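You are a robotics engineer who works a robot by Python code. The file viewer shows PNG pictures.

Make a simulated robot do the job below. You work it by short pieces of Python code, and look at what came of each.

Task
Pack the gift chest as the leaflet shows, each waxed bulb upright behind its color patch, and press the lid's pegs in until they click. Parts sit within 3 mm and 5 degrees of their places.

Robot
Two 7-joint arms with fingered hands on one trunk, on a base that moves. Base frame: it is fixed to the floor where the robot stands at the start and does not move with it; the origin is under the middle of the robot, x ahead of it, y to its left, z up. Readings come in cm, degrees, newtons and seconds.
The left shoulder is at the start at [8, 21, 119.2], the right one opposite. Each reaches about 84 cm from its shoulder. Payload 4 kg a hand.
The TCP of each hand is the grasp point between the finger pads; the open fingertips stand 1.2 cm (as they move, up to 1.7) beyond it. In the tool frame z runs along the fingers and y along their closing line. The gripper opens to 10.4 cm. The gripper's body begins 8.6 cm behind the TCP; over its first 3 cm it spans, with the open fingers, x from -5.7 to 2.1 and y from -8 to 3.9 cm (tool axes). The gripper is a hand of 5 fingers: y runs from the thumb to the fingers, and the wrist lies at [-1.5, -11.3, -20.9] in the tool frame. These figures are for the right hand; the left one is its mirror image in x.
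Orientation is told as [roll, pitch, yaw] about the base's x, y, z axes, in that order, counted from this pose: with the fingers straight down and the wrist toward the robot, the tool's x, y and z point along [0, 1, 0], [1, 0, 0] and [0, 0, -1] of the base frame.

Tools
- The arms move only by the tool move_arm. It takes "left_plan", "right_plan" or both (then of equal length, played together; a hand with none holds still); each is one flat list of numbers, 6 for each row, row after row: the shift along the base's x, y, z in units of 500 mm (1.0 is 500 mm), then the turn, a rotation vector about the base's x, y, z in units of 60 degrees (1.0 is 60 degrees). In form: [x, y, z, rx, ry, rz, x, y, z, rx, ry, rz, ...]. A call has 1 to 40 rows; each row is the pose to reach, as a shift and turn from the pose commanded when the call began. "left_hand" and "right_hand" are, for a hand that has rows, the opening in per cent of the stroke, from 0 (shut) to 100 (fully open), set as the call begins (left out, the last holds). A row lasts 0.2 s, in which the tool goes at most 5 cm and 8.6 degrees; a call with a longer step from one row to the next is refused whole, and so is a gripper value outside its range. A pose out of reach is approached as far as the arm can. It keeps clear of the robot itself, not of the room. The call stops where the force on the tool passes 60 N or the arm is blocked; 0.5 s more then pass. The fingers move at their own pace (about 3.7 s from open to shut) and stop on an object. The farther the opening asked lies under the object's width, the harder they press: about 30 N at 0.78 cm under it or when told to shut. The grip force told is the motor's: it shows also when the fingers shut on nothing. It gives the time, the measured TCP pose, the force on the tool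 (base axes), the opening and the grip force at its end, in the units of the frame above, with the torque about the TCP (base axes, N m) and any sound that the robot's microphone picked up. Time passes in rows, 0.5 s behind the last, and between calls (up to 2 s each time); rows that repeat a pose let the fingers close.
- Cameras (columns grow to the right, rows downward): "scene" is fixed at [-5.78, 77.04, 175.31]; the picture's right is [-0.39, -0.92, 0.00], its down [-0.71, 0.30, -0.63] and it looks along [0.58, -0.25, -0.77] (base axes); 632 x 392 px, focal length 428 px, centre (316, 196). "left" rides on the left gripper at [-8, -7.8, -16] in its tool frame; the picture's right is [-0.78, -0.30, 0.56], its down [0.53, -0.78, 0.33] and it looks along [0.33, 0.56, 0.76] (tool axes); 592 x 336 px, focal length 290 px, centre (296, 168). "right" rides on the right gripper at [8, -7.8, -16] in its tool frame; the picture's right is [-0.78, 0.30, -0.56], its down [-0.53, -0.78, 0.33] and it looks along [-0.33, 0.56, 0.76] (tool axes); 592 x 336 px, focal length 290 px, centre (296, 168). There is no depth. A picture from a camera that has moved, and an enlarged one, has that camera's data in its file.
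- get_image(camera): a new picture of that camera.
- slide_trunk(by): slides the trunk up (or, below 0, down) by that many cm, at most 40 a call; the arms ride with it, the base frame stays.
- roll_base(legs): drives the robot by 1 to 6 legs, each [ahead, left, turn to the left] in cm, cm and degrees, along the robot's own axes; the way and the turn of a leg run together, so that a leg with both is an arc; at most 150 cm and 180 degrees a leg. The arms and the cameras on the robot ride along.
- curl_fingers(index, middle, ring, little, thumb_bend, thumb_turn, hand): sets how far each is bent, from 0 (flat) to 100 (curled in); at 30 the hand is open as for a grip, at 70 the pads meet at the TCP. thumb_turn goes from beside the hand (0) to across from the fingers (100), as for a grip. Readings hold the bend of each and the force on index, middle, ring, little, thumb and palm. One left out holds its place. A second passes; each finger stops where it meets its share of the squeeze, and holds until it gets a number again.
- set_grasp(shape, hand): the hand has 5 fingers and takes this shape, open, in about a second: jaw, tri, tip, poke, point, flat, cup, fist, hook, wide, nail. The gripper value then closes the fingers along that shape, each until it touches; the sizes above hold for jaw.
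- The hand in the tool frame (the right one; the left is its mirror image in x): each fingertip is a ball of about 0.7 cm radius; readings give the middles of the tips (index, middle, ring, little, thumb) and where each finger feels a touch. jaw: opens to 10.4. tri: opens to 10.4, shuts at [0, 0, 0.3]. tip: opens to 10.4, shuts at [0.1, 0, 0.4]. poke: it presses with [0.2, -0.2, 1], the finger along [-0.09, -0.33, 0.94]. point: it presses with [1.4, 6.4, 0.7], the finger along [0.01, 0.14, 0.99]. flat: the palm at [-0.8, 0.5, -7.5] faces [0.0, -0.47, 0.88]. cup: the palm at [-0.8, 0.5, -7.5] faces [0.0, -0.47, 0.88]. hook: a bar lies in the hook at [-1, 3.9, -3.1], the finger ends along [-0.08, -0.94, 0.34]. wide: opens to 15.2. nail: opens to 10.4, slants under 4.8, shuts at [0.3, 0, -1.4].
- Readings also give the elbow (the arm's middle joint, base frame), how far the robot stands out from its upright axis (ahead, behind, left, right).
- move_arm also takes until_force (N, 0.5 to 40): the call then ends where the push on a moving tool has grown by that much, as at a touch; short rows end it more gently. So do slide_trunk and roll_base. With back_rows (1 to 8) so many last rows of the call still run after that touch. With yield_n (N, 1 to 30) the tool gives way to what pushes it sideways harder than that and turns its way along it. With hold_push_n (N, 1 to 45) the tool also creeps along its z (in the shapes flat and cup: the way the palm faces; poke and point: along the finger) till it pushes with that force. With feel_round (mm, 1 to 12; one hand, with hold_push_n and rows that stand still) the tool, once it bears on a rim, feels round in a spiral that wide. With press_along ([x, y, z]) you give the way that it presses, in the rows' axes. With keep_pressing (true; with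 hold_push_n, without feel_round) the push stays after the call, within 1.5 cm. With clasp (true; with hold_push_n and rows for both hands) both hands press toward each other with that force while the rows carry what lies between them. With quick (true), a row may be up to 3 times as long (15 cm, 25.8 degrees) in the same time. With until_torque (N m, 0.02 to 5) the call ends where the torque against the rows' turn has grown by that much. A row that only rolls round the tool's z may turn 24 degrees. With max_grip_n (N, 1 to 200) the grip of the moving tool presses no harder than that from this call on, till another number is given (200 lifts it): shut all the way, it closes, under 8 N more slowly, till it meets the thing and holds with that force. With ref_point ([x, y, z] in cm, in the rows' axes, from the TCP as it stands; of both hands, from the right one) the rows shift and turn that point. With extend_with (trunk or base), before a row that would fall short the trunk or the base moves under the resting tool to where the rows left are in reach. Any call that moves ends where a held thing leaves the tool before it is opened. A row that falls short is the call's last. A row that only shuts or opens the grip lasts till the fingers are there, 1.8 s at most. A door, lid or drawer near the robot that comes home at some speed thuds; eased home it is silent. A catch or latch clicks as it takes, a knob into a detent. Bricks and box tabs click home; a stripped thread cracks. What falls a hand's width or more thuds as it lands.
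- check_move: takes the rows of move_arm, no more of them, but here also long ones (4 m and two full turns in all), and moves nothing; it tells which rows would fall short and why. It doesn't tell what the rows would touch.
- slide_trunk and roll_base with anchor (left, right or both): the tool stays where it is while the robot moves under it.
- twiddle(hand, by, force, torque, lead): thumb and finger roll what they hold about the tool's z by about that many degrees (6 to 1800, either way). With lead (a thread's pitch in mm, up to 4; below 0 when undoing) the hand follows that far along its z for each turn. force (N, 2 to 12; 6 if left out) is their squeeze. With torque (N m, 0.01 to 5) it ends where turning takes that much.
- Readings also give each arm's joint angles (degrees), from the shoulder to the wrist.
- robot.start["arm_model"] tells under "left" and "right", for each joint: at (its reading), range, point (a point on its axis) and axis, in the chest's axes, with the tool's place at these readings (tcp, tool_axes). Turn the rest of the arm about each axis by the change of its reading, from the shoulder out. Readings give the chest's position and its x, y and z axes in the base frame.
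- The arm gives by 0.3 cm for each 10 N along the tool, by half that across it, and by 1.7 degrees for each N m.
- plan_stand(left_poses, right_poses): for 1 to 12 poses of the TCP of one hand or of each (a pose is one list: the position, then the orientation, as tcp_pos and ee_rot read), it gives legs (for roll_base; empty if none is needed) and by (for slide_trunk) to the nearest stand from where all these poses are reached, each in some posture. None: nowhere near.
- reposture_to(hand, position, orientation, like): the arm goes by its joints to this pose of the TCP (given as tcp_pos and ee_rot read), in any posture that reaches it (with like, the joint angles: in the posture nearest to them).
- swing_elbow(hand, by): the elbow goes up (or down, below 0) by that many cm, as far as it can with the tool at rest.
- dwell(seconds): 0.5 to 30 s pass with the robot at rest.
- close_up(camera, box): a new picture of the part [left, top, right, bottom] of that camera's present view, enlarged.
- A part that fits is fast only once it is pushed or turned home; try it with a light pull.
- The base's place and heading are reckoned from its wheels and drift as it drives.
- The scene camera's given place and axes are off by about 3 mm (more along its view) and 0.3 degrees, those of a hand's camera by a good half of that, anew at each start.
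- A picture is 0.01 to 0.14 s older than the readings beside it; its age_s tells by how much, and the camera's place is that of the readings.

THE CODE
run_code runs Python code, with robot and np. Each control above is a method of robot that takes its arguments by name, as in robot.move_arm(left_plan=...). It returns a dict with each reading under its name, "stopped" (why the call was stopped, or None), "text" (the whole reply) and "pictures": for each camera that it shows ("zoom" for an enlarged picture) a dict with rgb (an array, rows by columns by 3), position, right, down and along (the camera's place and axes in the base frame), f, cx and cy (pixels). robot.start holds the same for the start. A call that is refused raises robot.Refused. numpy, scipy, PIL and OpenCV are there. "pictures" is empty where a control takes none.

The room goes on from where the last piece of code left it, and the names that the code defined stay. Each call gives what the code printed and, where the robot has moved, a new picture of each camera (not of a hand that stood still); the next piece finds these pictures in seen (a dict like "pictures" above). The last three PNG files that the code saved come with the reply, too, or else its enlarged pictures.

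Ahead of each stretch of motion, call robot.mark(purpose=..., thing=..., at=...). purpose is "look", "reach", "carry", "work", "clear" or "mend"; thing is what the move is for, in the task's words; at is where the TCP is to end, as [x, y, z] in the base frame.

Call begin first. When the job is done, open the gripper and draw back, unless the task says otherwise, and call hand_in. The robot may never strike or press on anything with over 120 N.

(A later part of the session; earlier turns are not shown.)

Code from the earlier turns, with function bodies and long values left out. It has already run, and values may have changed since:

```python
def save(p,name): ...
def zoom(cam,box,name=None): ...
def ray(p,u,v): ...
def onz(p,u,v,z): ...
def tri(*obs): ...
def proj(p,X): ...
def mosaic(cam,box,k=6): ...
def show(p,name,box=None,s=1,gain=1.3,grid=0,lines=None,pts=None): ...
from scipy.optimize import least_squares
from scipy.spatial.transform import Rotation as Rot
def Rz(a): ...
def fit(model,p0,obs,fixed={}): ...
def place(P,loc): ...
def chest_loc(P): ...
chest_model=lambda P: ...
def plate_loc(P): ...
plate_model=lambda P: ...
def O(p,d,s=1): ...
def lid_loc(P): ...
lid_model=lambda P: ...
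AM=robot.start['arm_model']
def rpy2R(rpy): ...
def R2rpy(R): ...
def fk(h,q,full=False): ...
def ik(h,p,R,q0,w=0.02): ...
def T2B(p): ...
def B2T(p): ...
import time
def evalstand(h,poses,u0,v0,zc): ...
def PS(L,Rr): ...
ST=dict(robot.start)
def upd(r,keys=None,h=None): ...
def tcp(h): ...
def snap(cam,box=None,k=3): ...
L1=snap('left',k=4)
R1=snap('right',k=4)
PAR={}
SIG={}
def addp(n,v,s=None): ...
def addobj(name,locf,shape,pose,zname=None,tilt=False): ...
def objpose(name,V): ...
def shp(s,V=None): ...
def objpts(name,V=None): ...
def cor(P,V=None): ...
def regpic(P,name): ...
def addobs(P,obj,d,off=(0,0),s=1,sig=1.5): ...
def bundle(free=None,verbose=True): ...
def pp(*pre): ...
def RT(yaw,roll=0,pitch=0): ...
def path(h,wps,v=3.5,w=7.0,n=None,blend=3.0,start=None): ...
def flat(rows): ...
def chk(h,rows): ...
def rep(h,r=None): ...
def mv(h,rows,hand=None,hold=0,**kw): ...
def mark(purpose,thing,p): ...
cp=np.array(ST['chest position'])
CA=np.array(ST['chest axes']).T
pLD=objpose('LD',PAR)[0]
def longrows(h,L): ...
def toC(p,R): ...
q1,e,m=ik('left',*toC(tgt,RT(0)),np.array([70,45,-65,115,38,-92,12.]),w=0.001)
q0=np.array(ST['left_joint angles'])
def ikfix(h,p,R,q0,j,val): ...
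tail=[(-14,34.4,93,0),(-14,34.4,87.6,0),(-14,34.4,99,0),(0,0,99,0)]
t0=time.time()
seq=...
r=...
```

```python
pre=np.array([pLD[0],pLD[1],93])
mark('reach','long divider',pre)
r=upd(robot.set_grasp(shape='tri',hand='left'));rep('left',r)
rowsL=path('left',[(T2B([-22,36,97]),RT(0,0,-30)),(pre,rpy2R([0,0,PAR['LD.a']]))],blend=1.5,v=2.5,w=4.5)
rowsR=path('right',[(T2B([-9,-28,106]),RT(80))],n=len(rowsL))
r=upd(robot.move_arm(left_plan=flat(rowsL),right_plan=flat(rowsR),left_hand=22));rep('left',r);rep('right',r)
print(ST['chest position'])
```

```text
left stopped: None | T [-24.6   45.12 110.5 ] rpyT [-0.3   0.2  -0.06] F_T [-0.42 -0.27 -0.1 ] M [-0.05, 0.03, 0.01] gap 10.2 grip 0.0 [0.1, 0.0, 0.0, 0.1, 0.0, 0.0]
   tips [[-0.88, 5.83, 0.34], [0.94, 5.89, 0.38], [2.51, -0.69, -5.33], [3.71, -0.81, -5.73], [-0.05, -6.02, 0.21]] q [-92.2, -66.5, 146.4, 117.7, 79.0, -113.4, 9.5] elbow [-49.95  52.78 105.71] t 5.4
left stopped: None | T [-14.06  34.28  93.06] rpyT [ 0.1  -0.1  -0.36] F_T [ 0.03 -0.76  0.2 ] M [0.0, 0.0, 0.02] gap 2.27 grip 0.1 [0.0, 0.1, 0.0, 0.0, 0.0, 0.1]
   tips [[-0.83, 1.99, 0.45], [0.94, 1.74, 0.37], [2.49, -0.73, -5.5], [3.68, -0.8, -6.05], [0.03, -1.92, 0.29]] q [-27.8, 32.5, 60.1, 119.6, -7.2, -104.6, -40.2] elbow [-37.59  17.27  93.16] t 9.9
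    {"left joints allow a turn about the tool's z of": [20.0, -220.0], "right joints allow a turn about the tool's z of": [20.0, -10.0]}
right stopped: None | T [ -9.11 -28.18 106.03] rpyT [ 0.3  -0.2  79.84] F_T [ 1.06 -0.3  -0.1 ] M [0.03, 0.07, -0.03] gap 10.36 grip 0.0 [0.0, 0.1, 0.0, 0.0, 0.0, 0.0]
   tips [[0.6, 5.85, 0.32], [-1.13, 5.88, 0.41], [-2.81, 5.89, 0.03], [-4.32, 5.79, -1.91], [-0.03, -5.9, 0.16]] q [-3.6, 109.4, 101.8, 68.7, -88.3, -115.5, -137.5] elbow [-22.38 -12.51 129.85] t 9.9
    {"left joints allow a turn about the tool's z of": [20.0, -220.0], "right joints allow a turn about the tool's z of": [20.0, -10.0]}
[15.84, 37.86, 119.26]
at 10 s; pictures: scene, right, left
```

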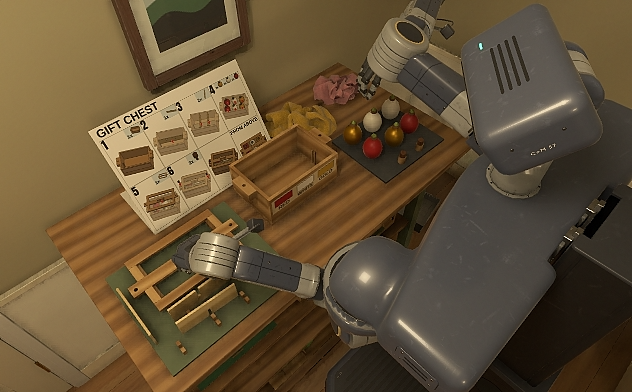

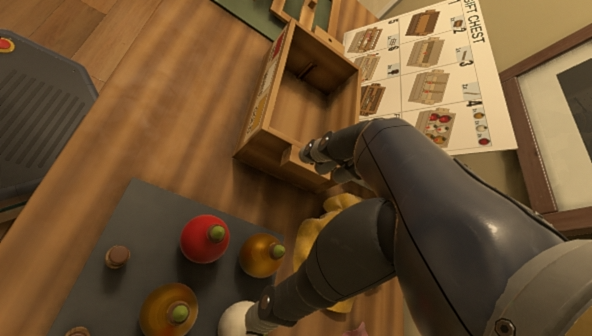

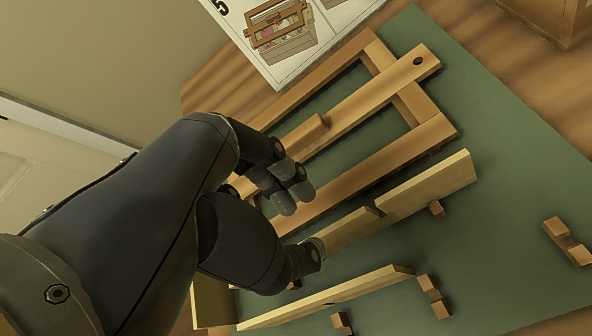

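```python
L2=snap('left',k=4);R2=snap('right',k=4)
def tipsB(h,P=None):
    p,R=(P['tcps'][h] if P else tcp(h));t=(P['tips'][h] if P else np.array(ST[h+'_fingertips']))
    return p+t@R.T
def allpts(*names): return [v for n in names for v in objpts(n).values()]
show(cor(L2),'m1.png',box=[750,0,2368,1344],grid=100,s=0.9,pts=allpts('LD','C1','lid')+list(tipsB('left')));show(cor(R2),'m2.png',box=[850,0,1550,850],grid=100,s=1.5,gain=1.8,pts=allpts('chest')+list(tipsB('right')))
```

```text
at 10 s; pictures: m1.png, m2.png
```

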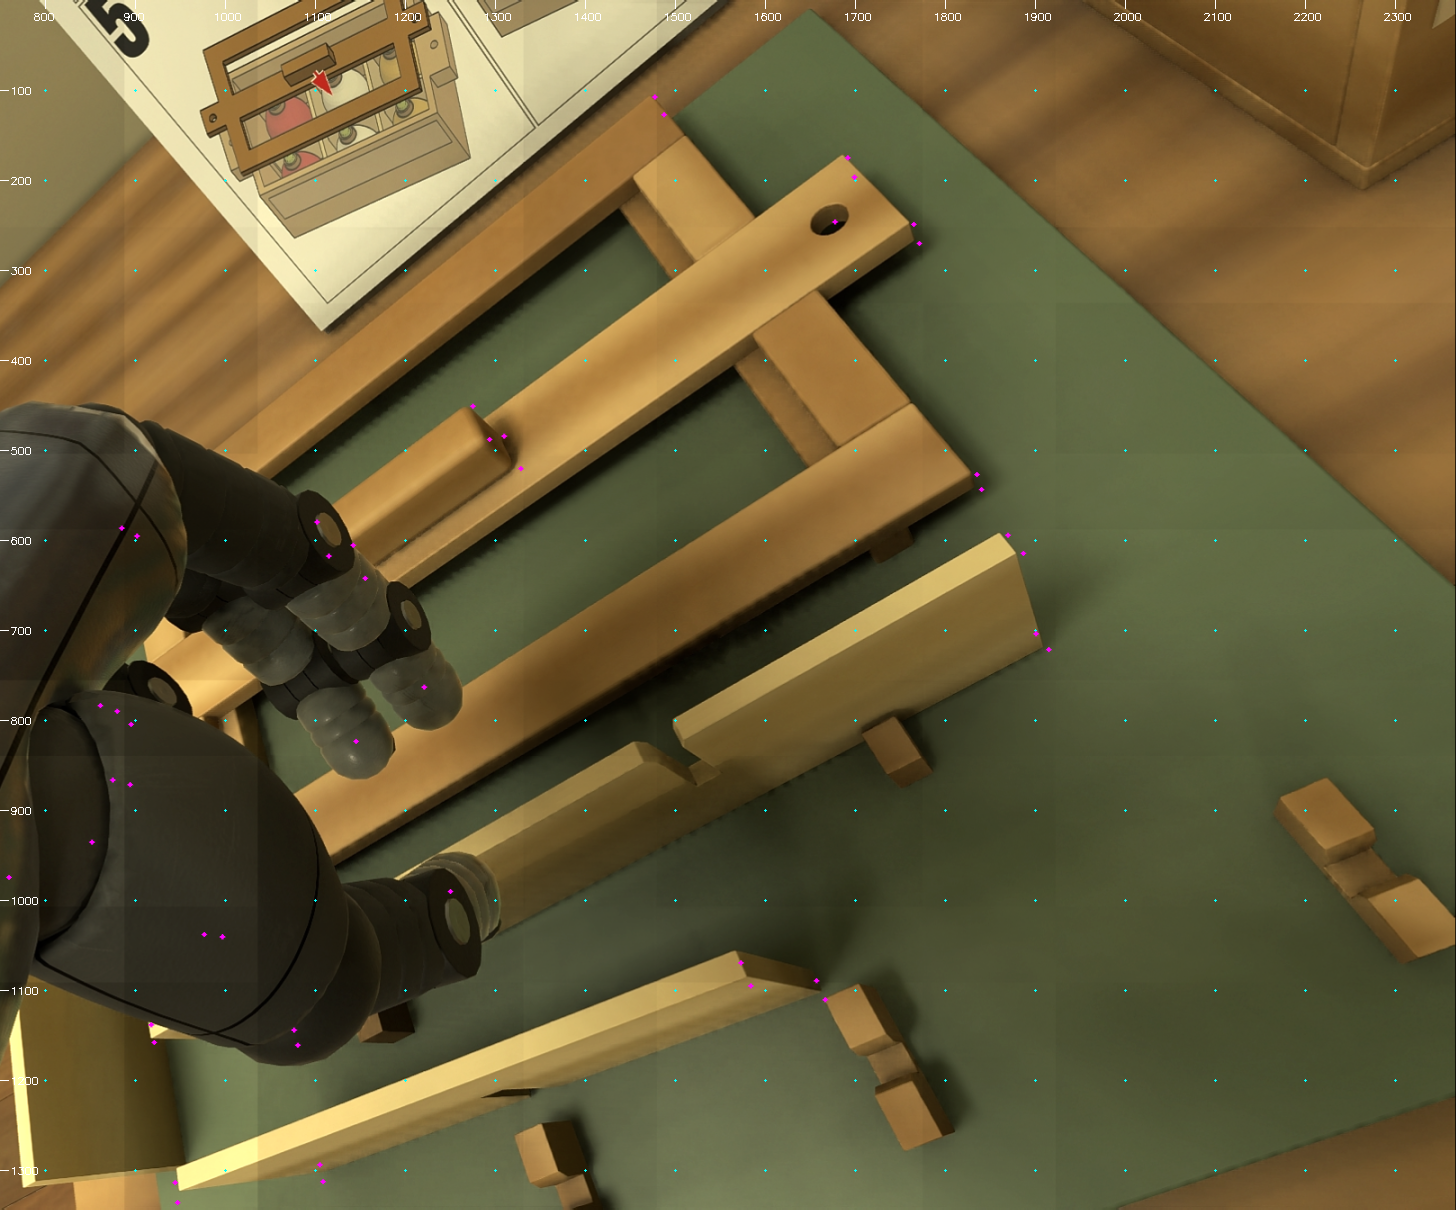

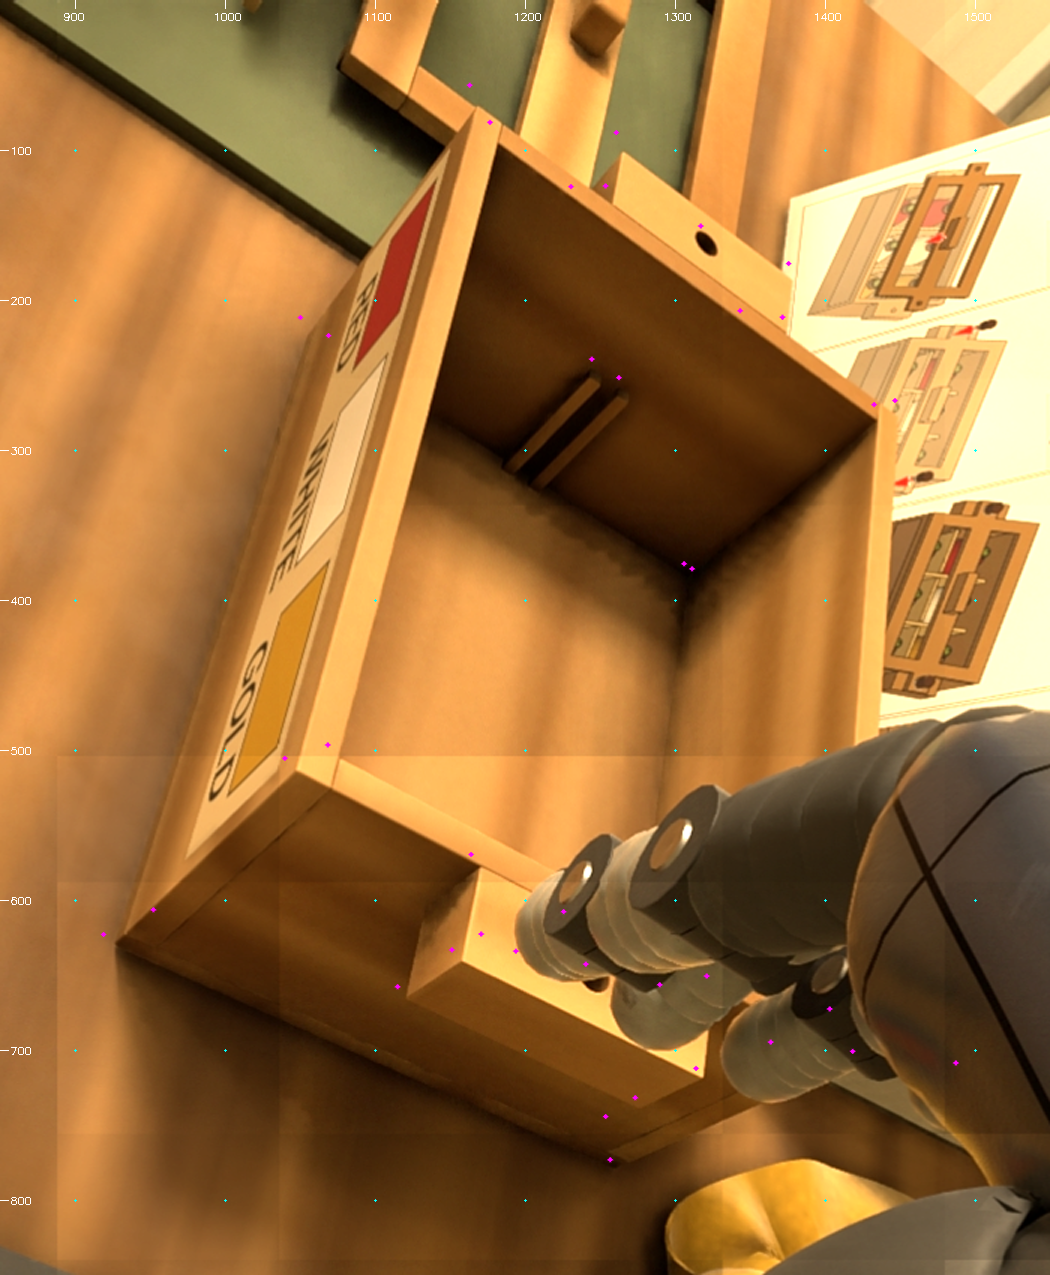

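```python
def regpic(P,name,sp=0.25,sr=0.3):
    P['name']=name
    for i in range(3): addp(f'{name}.p{i}',0,sp);addp(f'{name}.r{i}',0,sr)
for n in ('L1','R1'):
    for i in range(3): SIG[f'{n}.p{i}']=0.25;SIG[f'{n}.r{i}']=0.3
regpic(L2,'L2');regpic(R2,'R2')
o=(750,0)
addobs(L2,'lid',dict(FR=(650,96),NR=(971,474),eFR=(842,154),eNR=(910,224),ebNR=(914,241),hR=(829.5,219.5),bNR=(976,487)),o,0.9)
addobs(L2,'LD',dict(FR=(1000,533),NR=(1016,552),bNR=(1043,650),NL=(151,1038)),o,0.9)
addobs(L2,'C1',dict(FR=(736,951),NR=(747,977),FL=(177,1168),NL=(180,1190),bFR=(813,972)),o,0.9)
addobs(L2,'C2',dict(FL=(24,1187),NL=(36,1183),bNL=(185,1165)),o,0.9)
addobs(L2,'gmat',dict(FR=(810,9)),o,0.9,sig=2)
addobs(L2,'chest',dict(bNL=(1365,190)),o,0.9,sig=3)
o=(850,0)
addobs(R2,'chest',dict(NL=(478,107),iNL=(499,142),iFL=(878,418),NR=(297,771),iNR=(339,757),bNR=(117,942),eNL=(622,151),erNL=(609,204),hL=(706.5,243),erNR=(480,867),eNR=(462,961),ebNR=(407,997),eFR=(703,1077),gNL=(596,375),gFL=(623,394)),o,1.5)
bundle();pp('ch','ld','cd','lid','z','LD','C1','C2','gm');pp('scene','left','right','L1','R1','L2','R2')
```

```text
scene chest rms 0.9 {'bNR': [-0.0, -3.0]}
scene LD rms 1.2 {'bNR': [0.0, 4.0]}
scene C1 rms 1.5 {'bNR': [-0.0, -4.0], 'bNL': [-3.0, 1.0]}
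scene C2 rms 0.7 {}
scene lid rms 0.6 {}
scene gmat rms 0.6 {}
L1 LD rms 1.3 {'bNR': [-2.0, 4.0]}
L1 C1 rms 0.9 {}
L1 C2 rms 0.5 {}
L1 lid rms 1.2 {}
L1 gmat rms 0.9 {}
L1 chest rms 1.0 {}
R1 lid rms 0.9 {}
R1 LD rms 1.6 {}
R1 gmat rms 0.5 {}
R1 chest rms 1.4 {'NL': [-0.0, -4.0]}
L2 lid rms 1.1 {}
L2 LD rms 0.6 {}
L2 C1 rms 1.1 {}
L2 C2 rms 0.8 {}
L2 gmat rms 1.3 {}
L2 chest rms 2.4 {}
R2 chest rms 0.6 {}
{'ch:D': 16.74, 'ch:L': 24.31, 'ch:H': 10.34, 'ch:w': 0.87, 'ch:fl': 0.7, 'ch:el': 2.59, 'ch:ew': 6.99, 'ch:eh': 2.37, 'ch:hd': 26.94, 'ch:g': 0.55, 'ch:gh': 5.92, 'ch:gi': 0.31, 'ld:L': 22.19, 'cd:L': 14.54, 'ld:H': 5.89, 'cd:H': 5.54, 'ld:t': 0.44, 'cd:t': 0.44, 'lid:D': 16.71, 'lid:L': 24.22, 'lid:H': 1.86, 'lid:t': 0.78, 'lid:bw': 3.14, 'lid:bl': 29.44, 'lid:hd': 26.9, 'lid:kl': 5.97, 'lid:kw': 1.39, 'lid:kh': 1.9, 'ztab': 82.08, 'zmat': 82.9, 'chest.x': 71.49, 'chest.y': 53.95, 'chest.a': 21.0, 'LD.x': 46.11, 'LD.y': 81.0, 'LD.a': 20.63, 'C1.x': 40.97, 'C1.y': 83.42, 'C1.a': 16.89, 'C2.x': 45.27, 'C2.y': 98.31, 'C2.a': 110.83, 'lid.x': 57.15, 'lid.y': 85.27, 'lid.a': 20.54, 'gm:L': 34.82, 'gm:t': 30.94, 'gm:H': -0.0, 'gmat.x': 51.15, 'gmat.y': 83.0, 'gmat.a': 20.55}
{'scene.p0': -0.14, 'scene.r0': 0.05, 'scene.p1': -0.04, 'scene.r1': 0.03, 'scene.p2': 0.08, 'scene.r2': 0.18, 'left.p0': -0.01, 'left.r0': -0.02, 'left.p1': -0.0, 'left.r1': 0.01, 'left.p2': 0.02, 'left.r2': -0.02, 'right.p0': -0.03, 'right.r0': 0.02, 'right.p1': -0.03, 'right.r1': -0.09, 'right.p2': -0.02, 'right.r2': -0.01, 'L1.p0': 0.08, 'L1.r0': -0.09, 'L1.p1': 0.11, 'L1.r1': -0.02, 'L1.p2': -0.06, 'L1.r2': 0.0, 'R1.p0': 0.1, 'R1.r0': 0.06, 'R1.p1': 0.06, 'R1.r1': 0.23, 'R1.p2': -0.13, 'R1.r2': 0.03, 'L2.p0': -0.02, 'L2.r0': 0.02, 'L2.p1': -0.02, 'L2.r1': 0.04, 'L2.p2': -0.0, 'L2.r2': 0.11, 'R2.p0':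 -0.16, 'R2.r0': 0.01, 'R2.p1': -0.14, 'R2.r1': 0.15, 'R2.p2': 0.14, 'R2.r2': 0.16}
at 10 s; pictures: none, as the robot has not moved
```

```python
TA=PAR['chest.a'];TO=np.array([PAR['chest.x'],PAR['chest.y'],0])
def truetcp(P):
    h=P['cam'];p,R=P['tcps'][h];n=P['name']
    dp=np.array([PAR[f'{n}.p{i}'] for i in range(3)]);dR=Rot.from_rotvec(np.radians([PAR[f'{n}.r{i}'] for i in range(3)])).as_matrix()
    c=np.array(P['position']);return c+dp+dR@(p-c),dR@R
for P in (L1,L2,R1,R2):
    p,R=P['tcps'][P['cam']];print(R.T@(P['position']-p),'true-read',truetcp(P)[0]-p)
pLD=objpose('LD',PAR)[0];ztop=PAR['zmat']+PAR['ld:H']
tg=np.array([pLD[0],pLD[1],ztop-0.9]);Rg=rpy2R([0,0,PAR['LD.a']])
print(B2T(truetcp(L2)[0]),B2T(tg))
mark('reach','long divider',tg)
r=mv('left',path('left',[(tg,Rg)],v=1.5,start=truetcp(L2)))
L3=snap('left',[230,100,530,336],k=4)
show(cor(L3),'m1.png',grid=100,pts=allpts('LD','C1','lid')+list(tipsB('left')))
```

```text
[ -8.02  -7.85 -15.94] true-read [ 0.08  0.08 -0.07]
[ -8.02  -7.89 -15.96] true-read [-0.05 -0.01 -0.  ]
[  8.06  -7.78 -16.27] true-read [ 0.04  0.08 -0.17]
[  8.05  -7.79 -16.03] true-read [-0.23 -0.12  0.13]
[-14.2   34.16  93.06] [-14.01  34.35  87.89]
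left stopped: None | T [-14.03  34.32  87.87] rpyT [ 0.1 -0.1 -0.4] F_T [ 0.63 -0.88 -0.4 ] M [0.0, -0.03, 0.01] gap 2.27 grip 0.1 [0.0, 0.0, 0.1, 0.0, 0.0, 0.0]
   tips [[-0.83, 1.99, 0.45], [0.94, 1.74, 0.37], [2.49, -0.73, -5.5], [3.68, -0.8, -6.05], [0.03, -1.92, 0.29]] q [-34.4, 22.3, 66.5, 116.1, 0.6, -93.9, -36.3] elbow [-42.45  18.37  91.34] t 12.0
    {"left joints allow a turn about the tool's z of": [40.0, -220.0]}
at 12 s; pictures: scene, left, m1.png
```

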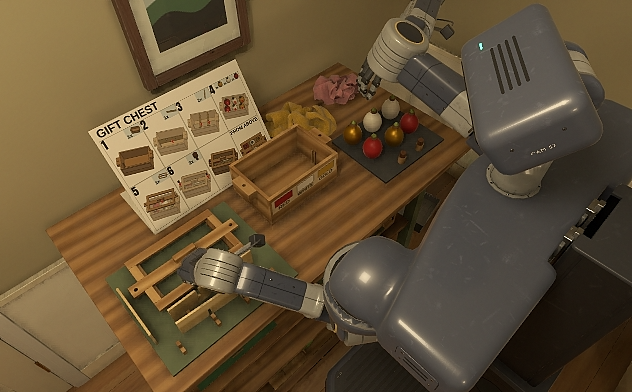

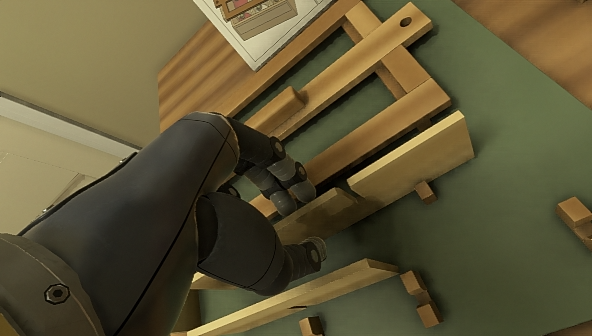

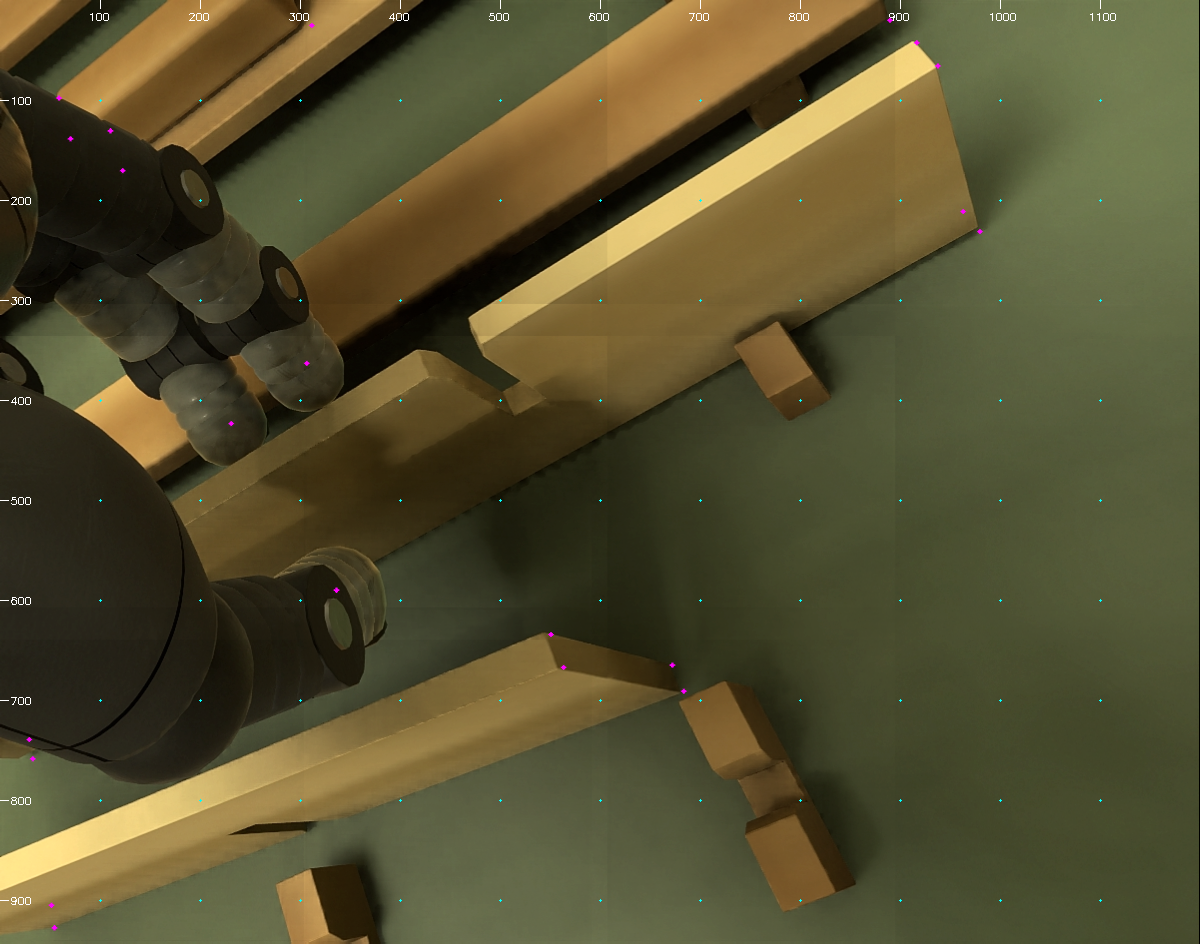

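```python
r=mv('left',np.zeros((1,6)),hand=0,max_grip_n=20)
print(r['text'])
L4=snap('left',[230,100,530,336],k=4)
show(cor(L4),'m1.png',grid=100,pts=allpts('LD','C1','lid')+list(tipsB('left')))
```

```text
left stopped: None | T [-13.87  34.28  87.83] rpyT [ 0.2  0.  -0.4] F_T [ 0.69 -0.16 -0.5 ] M [0.05, -0.1, -0.12] gap 0.24 grip 19.8 [8.4, 11.1, 0.1, 0.0, 18.4, 0.1]
   tips [[-0.87, 0.64, 0.4], [1.37, 0.59, 0.35], [2.5, -0.78, -6.01], [3.64, -0.82, -6.6], [-0.02, -0.79, 0.19]] q [-34.4, 22.3, 66.5, 116.0, 0.7, -93.9, -36.4] elbow [-42.45  18.37  91.34] t 13.7
    {'left_mean force': [0.3, 0.17, 0.12], 'left_touch': [[-0.84, 0.03, 0.42], [1.33, 0.1, 0.37], None, None, [0.04, -0.39, 0.22]], 'right_mean force': [0.09, 0.03, -0.08], "left joints allow a turn about the tool's z of": [40.0, -220.0]}
t: 13.7
left_tcp_pos: [46.26, 80.98, 87.83]
left_ee_rot: [0.2, 0.0, 20.6]
left_ft_force: [0.7, 0.1, -0.5]
left_mean force: [0.3, 0.17, 0.12]
left_moment: [0.05, -0.1, -0.12]
left_finger_gap: 0.24
left_finger_force: 19.8
left_shape: tri
left_bend: [70.0, 70.0, 98.0, 99.0, 69.0, 100.0]
left_finger forces: [8.4, 11.1, 0.1, 0.0, 18.4, 0.1]
left_fingertips: [[-0.87, 0.64, 0.4], [1.37, 0.59, 0.35], [2.5, -0.78, -6.01], [3.64, -0.82, -6.6], [-0.02, -0.79, 0.19]]
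left_touch: [[-0.84, 0.03, 0.42], [1.33, 0.1, 0.37], -, -, [0.04, -0.39, 0.22]]
left_joint angles: [-34.4, 22.3, 66.5, 116.0, 0.7, -93.9, -36.4]
left_elbow: [25.28, 55.89, 91.34]
right_tcp_pos: [73.05, 24.21, 106.0]
right_ee_rot: [0.3, -0.1, 100.8]
right_ft_force: [0.1, 0.1, 0.0]
right_mean force: [0.09, 0.03, -0.08]
right_moment: [0.0, -0.04, 0.02]
right_finger_gap: 10.36
right_finger_force: 0.1
right_shape: jaw
right_bend: [30.0, 30.0, 30.0, 30.0, 30.0, 97.0]
right_finger forces: [0.1, 0.0, 0.0, 0.1, 0.0, 0.0]
right_fingertips: [[0.6, 5.85, 0.32], [-1.13, 5.88, 0.41], [-2.81, 5.89, 0.03], [-4.32, 5.79, -1.91], [-0.03, -5.9, 0.16]]
right_joint angles: [-3.7, 109.4, 101.8, 68.8, -88.3, -115.5, -137.6]
right_elbow: [55.02, 34.1, 129.85]
left joints allow a turn about the tool's z of: [40.0, -220.0]
trunk travel left (down, up): [-56.7, 27.3]
robot x, y, heading: [15.19, 37.51, 20.9]
stands out: [55.6, 27.0, 35.9, 50.6]
chest position: [15.86, 37.86, 119.26]
chest axes: [[0.9341, 0.357, -0.0028], [-0.357, 0.9341, 0.0003], [0.0028, 0.0007, 1.0]]
at 14 s; pictures: scene, left, m1.png
```

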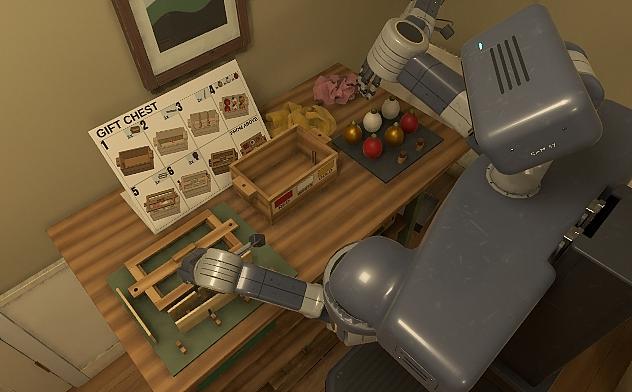

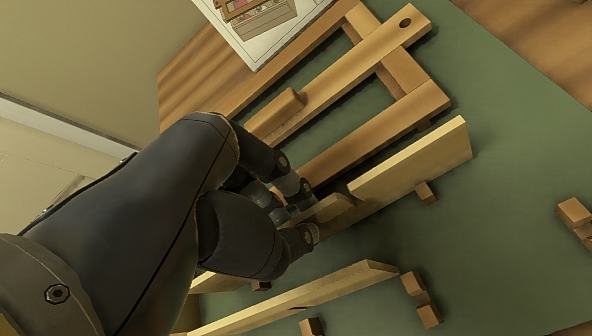

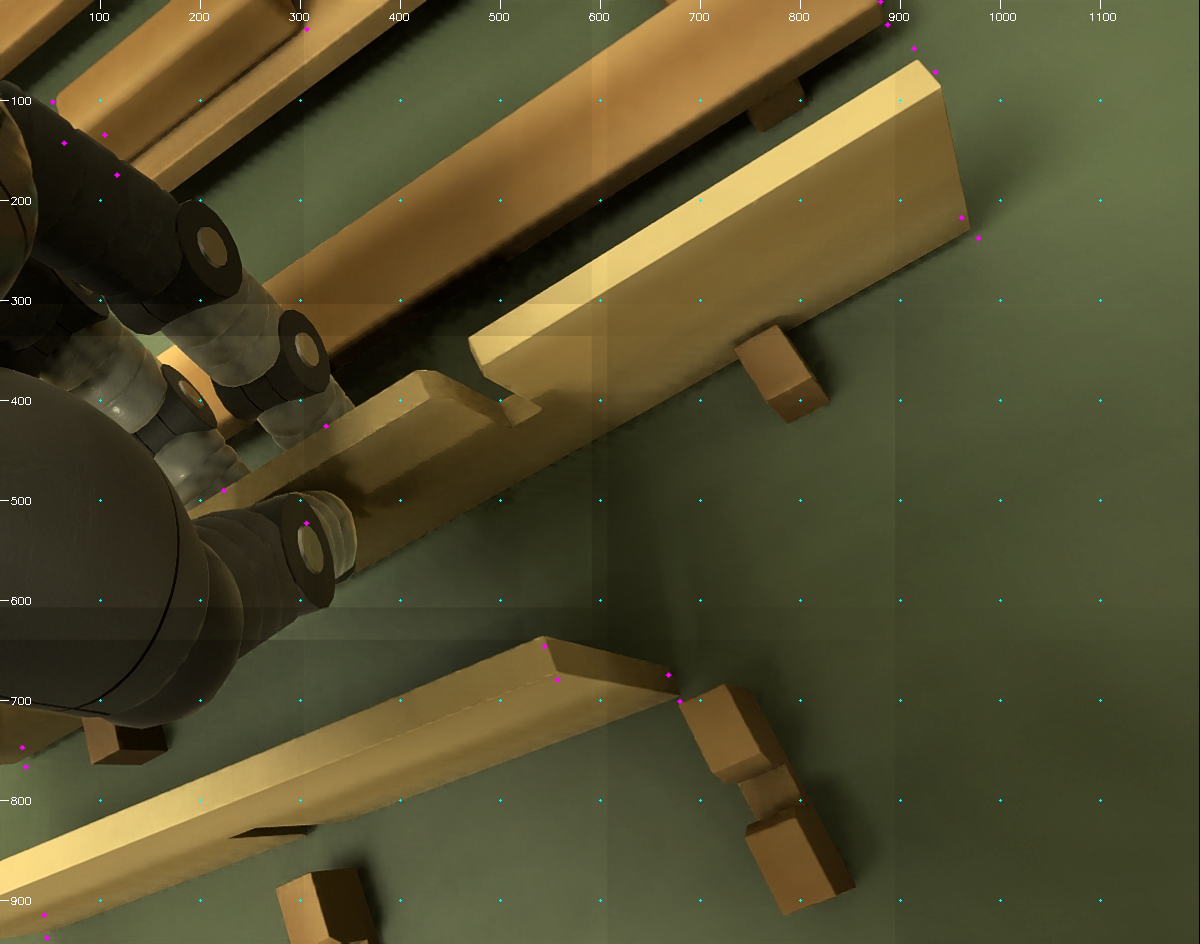

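```python
p,R=tcp('left');tg=T2B([0,0,99])
rows=path('left',[(np.array([p[0],p[1],100.5]),R),(tg,RT(0))],v=3,blend=4)
r=robot.check_move(left_plan=flat(rows));print(r['text'].split('\n')[0])
if r['text'].startswith('every'):
    mark('carry','long divider',T2B([0,0,87.5]))
    r=mv('left',rows)
    L5=snap('left',k=4);R5=snap('right',[210,0,400,200],k=5)
    show(cor(L5),'m1.png',box=[750,100,2368,1344],s=0.9,grid=100,pts=allpts('chest'));show(cor(R5),'m2.png',grid=100,gain=1.6)
```

```text
every row is in reach
left stopped: None | T [-0.17 -0.07 99.06] rpyT [ 0.1 -0.2 -0.3] F_T [0.07 0.19 0.  ] M [-0.01, 0.0, 0.02] gap 0.21 grip 19.9 [9.8, 8.8, 0.0, 0.0, 18.6, 0.1]
   tips [[-0.88, 0.61, 0.34], [1.09, 0.57, 0.3], [2.52, -0.48, -6.45], [3.67, -0.61, -7.0], [-0.02, -0.79, 0.19]] q [-51.9, 58.9, 33.6, 74.7, -41.8, -86.8, 10.0] elbow [-35.8    5.45 102.38] t 18.4
    {'left_touch': [[-0.87, 0.2, 0.31], [1.09, 0.04, 0.3], None, None, [0.08, -0.31, 0.21]], "left joints allow a turn about the tool's z of": [120.0, -80.0]}
at 18 s; pictures: scene, left, m1.png, m2.png
```

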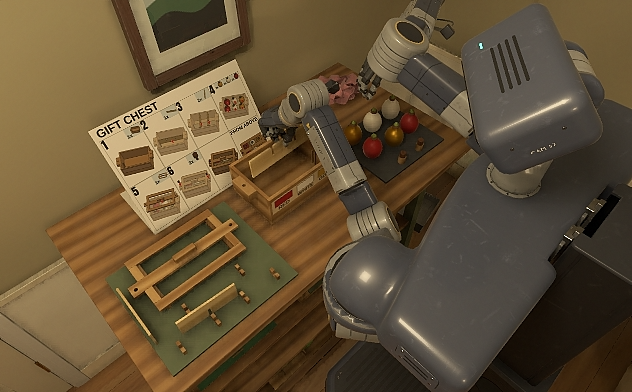

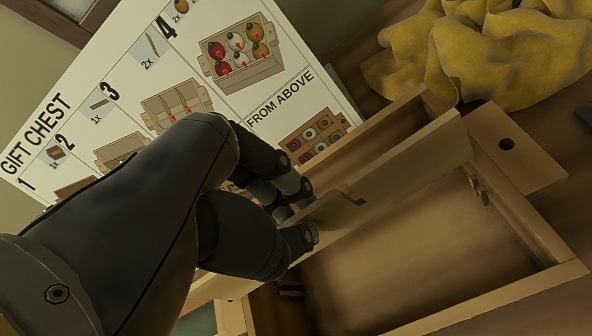

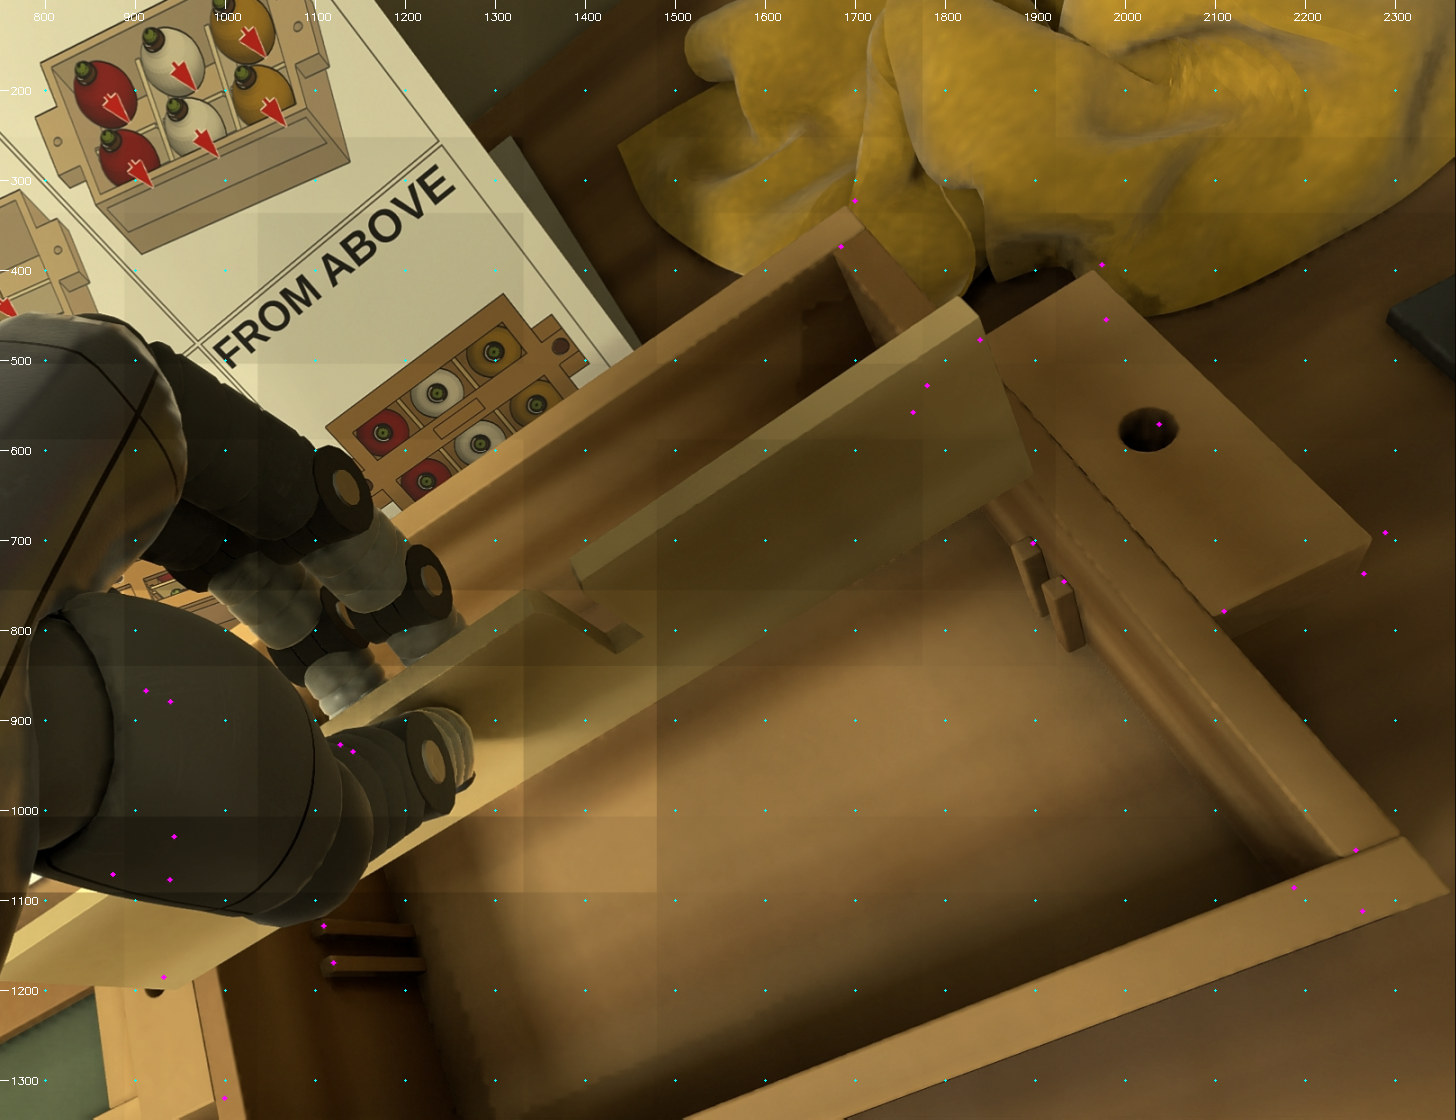

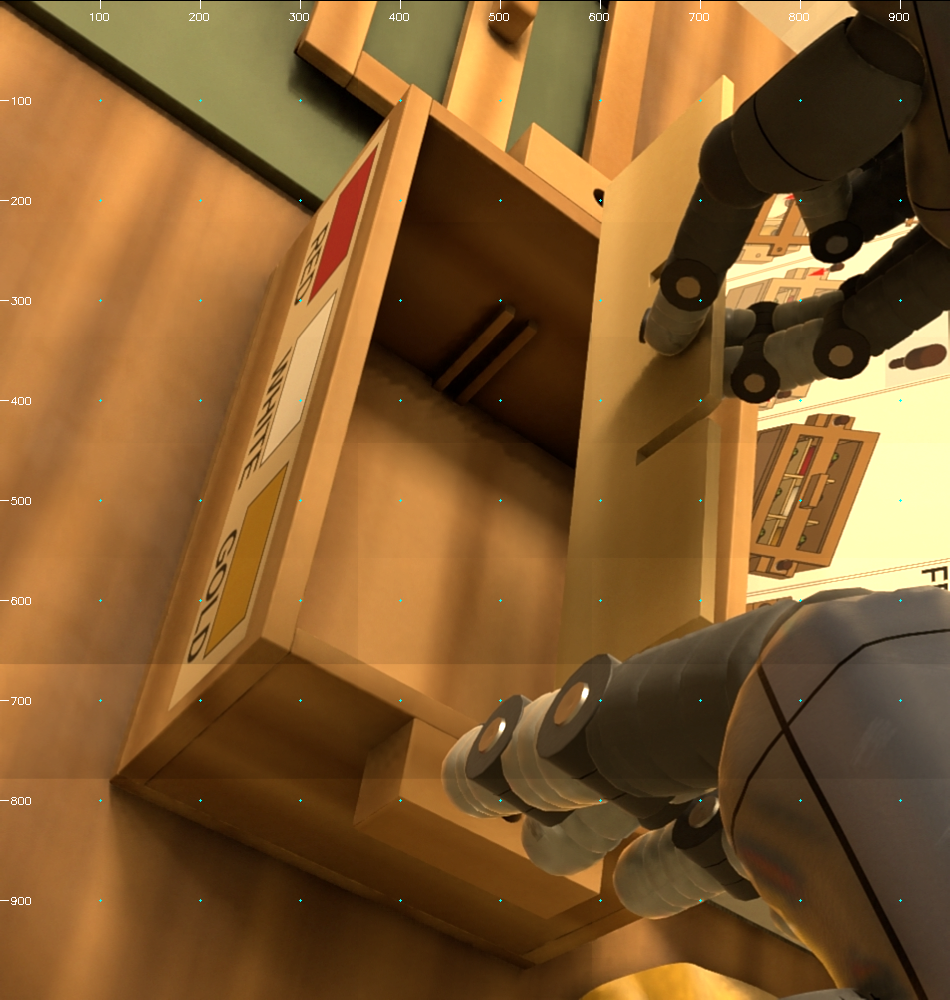

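```python
S5=snap('scene',[222,115,350,232],k=6)
addp('ld2:L',22.2,0.05);addp('ld2:H',5.58,0.05);addp('ld2:t',0.43,0.02)
def addheld(name,shape,p,a,locf=plate_loc):
    addobj(name,locf,shape,dict(x=p[0],y=p[1],z=p[2],a=a),None,True)
addheld('LDh5','ld2',T2B([0,0,94.4]),TA)
regpic(L5,'L5');regpic(R5,'R5')
o=(750,100)
addobs(L5,'chest',dict(FR=(846,206),iFR=(833,251),NR=(1450,891),iNR=(1341,857),eFR=(1093,270),eNR=(1372,538),erNR=(1213,616),hR=(1148.5,429.5),gFR=(1026,543),gNR=(1057,584),gFL=(320,929),gNL=(329,966)),o,0.9)
addobs(L5,'LDh5',dict(FR=(960,296),NR=(978,314),bNR=(1033,475),bNL=(179,989)),o,0.9)
addobs(R5,'chest',dict(NL=(412,84),iNL=(429,114),NR=(262,637),iNR=(297,626),bNR=(110,780),eNL=(533,122),erNR=(415,718),eNR=(399,797),ebNR=(354,827),eFR=(599,893)))
addobs(R5,'LDh5',dict(NL=(723,74),FL=(733,82),NR=(700,616),FR=(714,623),bNL=(606,187)))
bundle(['LDh5','L5','R5'],False);pp('LDh5','L5','R5')
def objT(n):
    p,R=objpose(n,PAR);print(n,'T',B2T(p),'rpyT',Rot.from_matrix(Rz(-TA)@R).as_euler('xyz',degrees=True))
objT('LDh5')
show(cor(S5),'m1.png',box=[0,50,600,450],s=2,grid=50,pts=allpts('LDh5'))
show(cor(L5),'m2.png',box=[1700,350,2100,850],s=2,gain=2,grid=50,pts=allpts('LDh5','chest'))
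```

```text
{'LDh5.x': 70.96, 'LDh5.y': 53.67, 'LDh5.a': 22.84, 'LDh5.z': 94.48, 'LDh5.rx': -0.53, 'LDh5.ry': 3.22, 'L5.p0': 0.09, 'L5.r0': 0.29, 'L5.p1': -0.32, 'L5.r1': -0.02, 'L5.p2': -0.06, 'L5.r2': 0.08, 'R5.p0': -0.05, 'R5.r0': 0.04, 'R5.p1': -0.31, 'R5.r1': 0.09, 'R5.p2': 0.07, 'R5.r2': 0.15}
LDh5 T [-0.59 -0.07 94.48] rpyT [-0.53  3.22  1.84]
at 18 s; pictures: m1.png, m2.png
```

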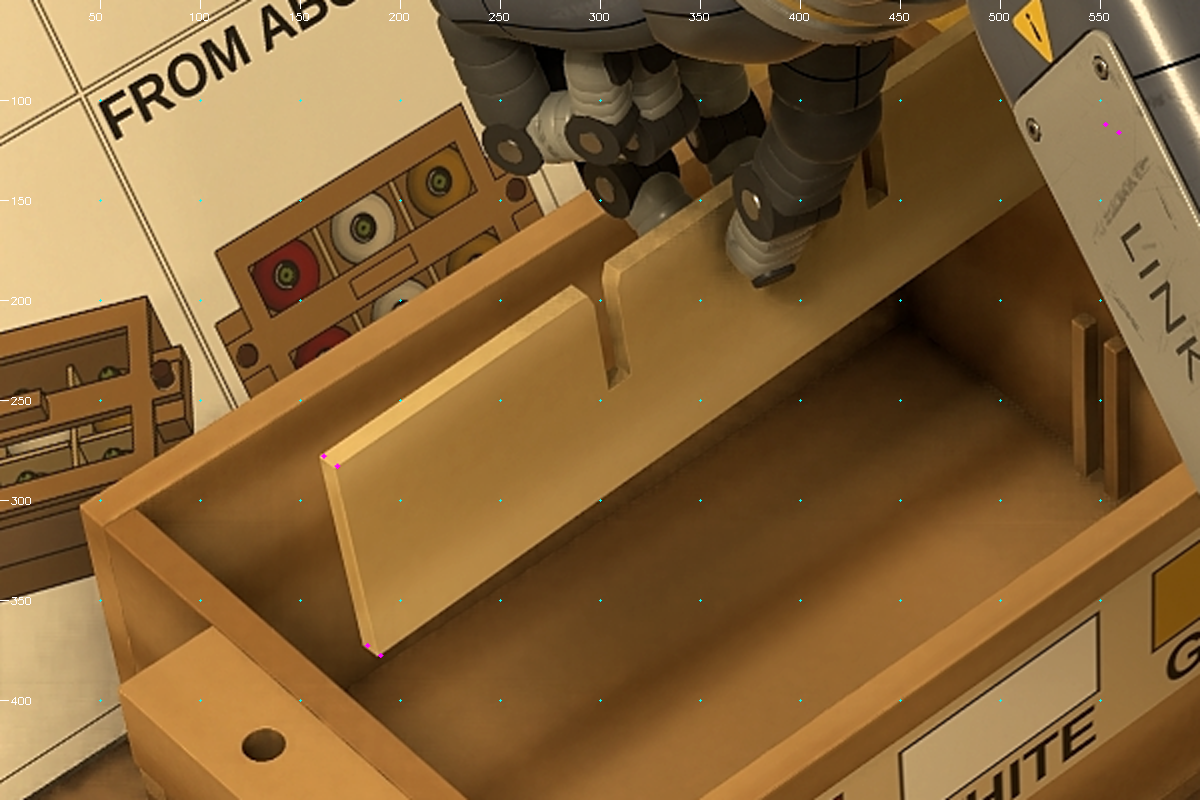

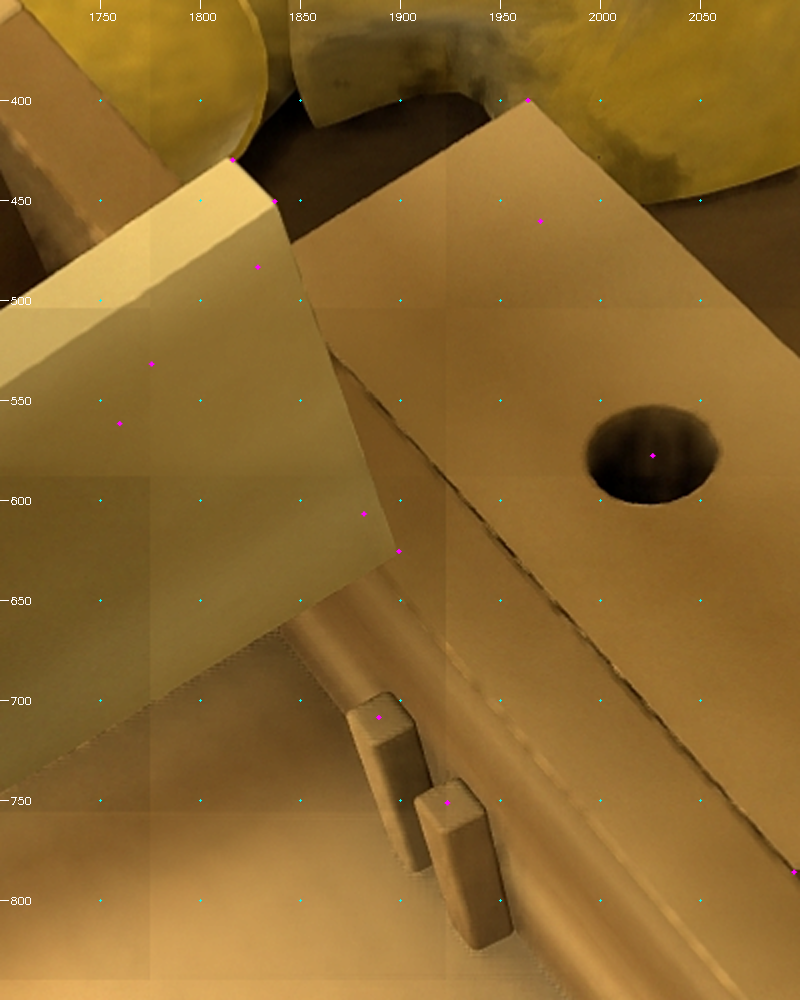

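```python
addobs(S5,'LDh5',dict(FL=(320,456),NL=(335,467),bNL=(379,657),bFL=(365,646)),(0,50),2,sig=1.5)
bundle(['LDh5','L5','R5'],False);objT('LDh5')
def objgoal(P,name,pg,Rg):
    pt,Rt=truetcp(P);po,Ro=objpose(name,PAR);dR=Rg@Ro.T
    return pg+dR@(pt-po),dR@Rt
w1=objgoal(L5,'LDh5',T2B([0,0,93.2]),Rz(TA));w2=objgoal(L5,'LDh5',T2B([0,0,88.7]),Rz(TA))
rows=path('left',[w1,w2],v=0.8,w=1.5,blend=0.3,start=truetcp(L5));print(rows)
r=mv('left',rows,until_force=4)
L6=snap('left',k=4);R6=snap('right',[210,0,400,200],k=5);S6=snap('scene',[222,115,350,232],k=6)
show(L6,'m1.png',box=[750,100,2368,1344],s=0.9,gain=1.7,grid=100);show(R6,'m2.png',grid=100,gain=1.8);show(S6,'m3.png',s=1.5)
```

```text
LDh5 T [-0.59 -0.06 94.47] rpyT [-0.56  3.34  1.81]
[[ 0.04  0.02 -0.19  0.27 -0.44 -0.28]
 [ 0.13  0.05 -0.58  0.81 -1.33 -0.84]
 [ 0.24  0.09 -1.05  1.47 -2.4  -1.52]
 [ 0.29  0.11 -1.78  1.77 -2.89 -1.83]
 [ 0.29  0.11 -2.53  1.77 -2.89 -1.83]
 [ 0.29  0.11 -3.29  1.77 -2.89 -1.83]
 [ 0.29  0.11 -4.05  1.77 -2.89 -1.83]
 [ 0.29  0.11 -4.81  1.77 -2.89 -1.83]
 [ 0.29  0.11 -5.44  1.77 -2.89 -1.83]
 [ 0.29  0.11 -5.75  1.77 -2.89 -1.83]]
left stopped: None | T [ 0.07  0.12 93.4 ] rpyT [ 0.7 -3.3 -1.6] F_T [-0.24  1.06  0.  ] M [-0.01, -0.01, 0.02] gap 0.23 grip 20.4 [9.8, 9.2, 0.0, 0.0, 18.9, 0.0]
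   tips [[-0.88, 0.61, 0.34], [1.09, 0.57, 0.3], [2.52, -0.48, -6.45], [3.67, -0.61, -7.0], [-0.02, -0.79, 0.19]] q [-53.6, 50.2, 35.5, 75.7, -39.1, -77.1, 11.7] elbow [-38.05   7.71  98.66] t 21.3
    {'left_touch': [[-0.83, 0.2, 0.28], [1.06, 0.13, 0.27], None, None, [-0.06, -0.32, 0.19]], "left joints allow a turn about the tool's z of": [120.0, -80.0]}
at 21 s; pictures: scene, left, m1.png, m2.png, m3.png
```

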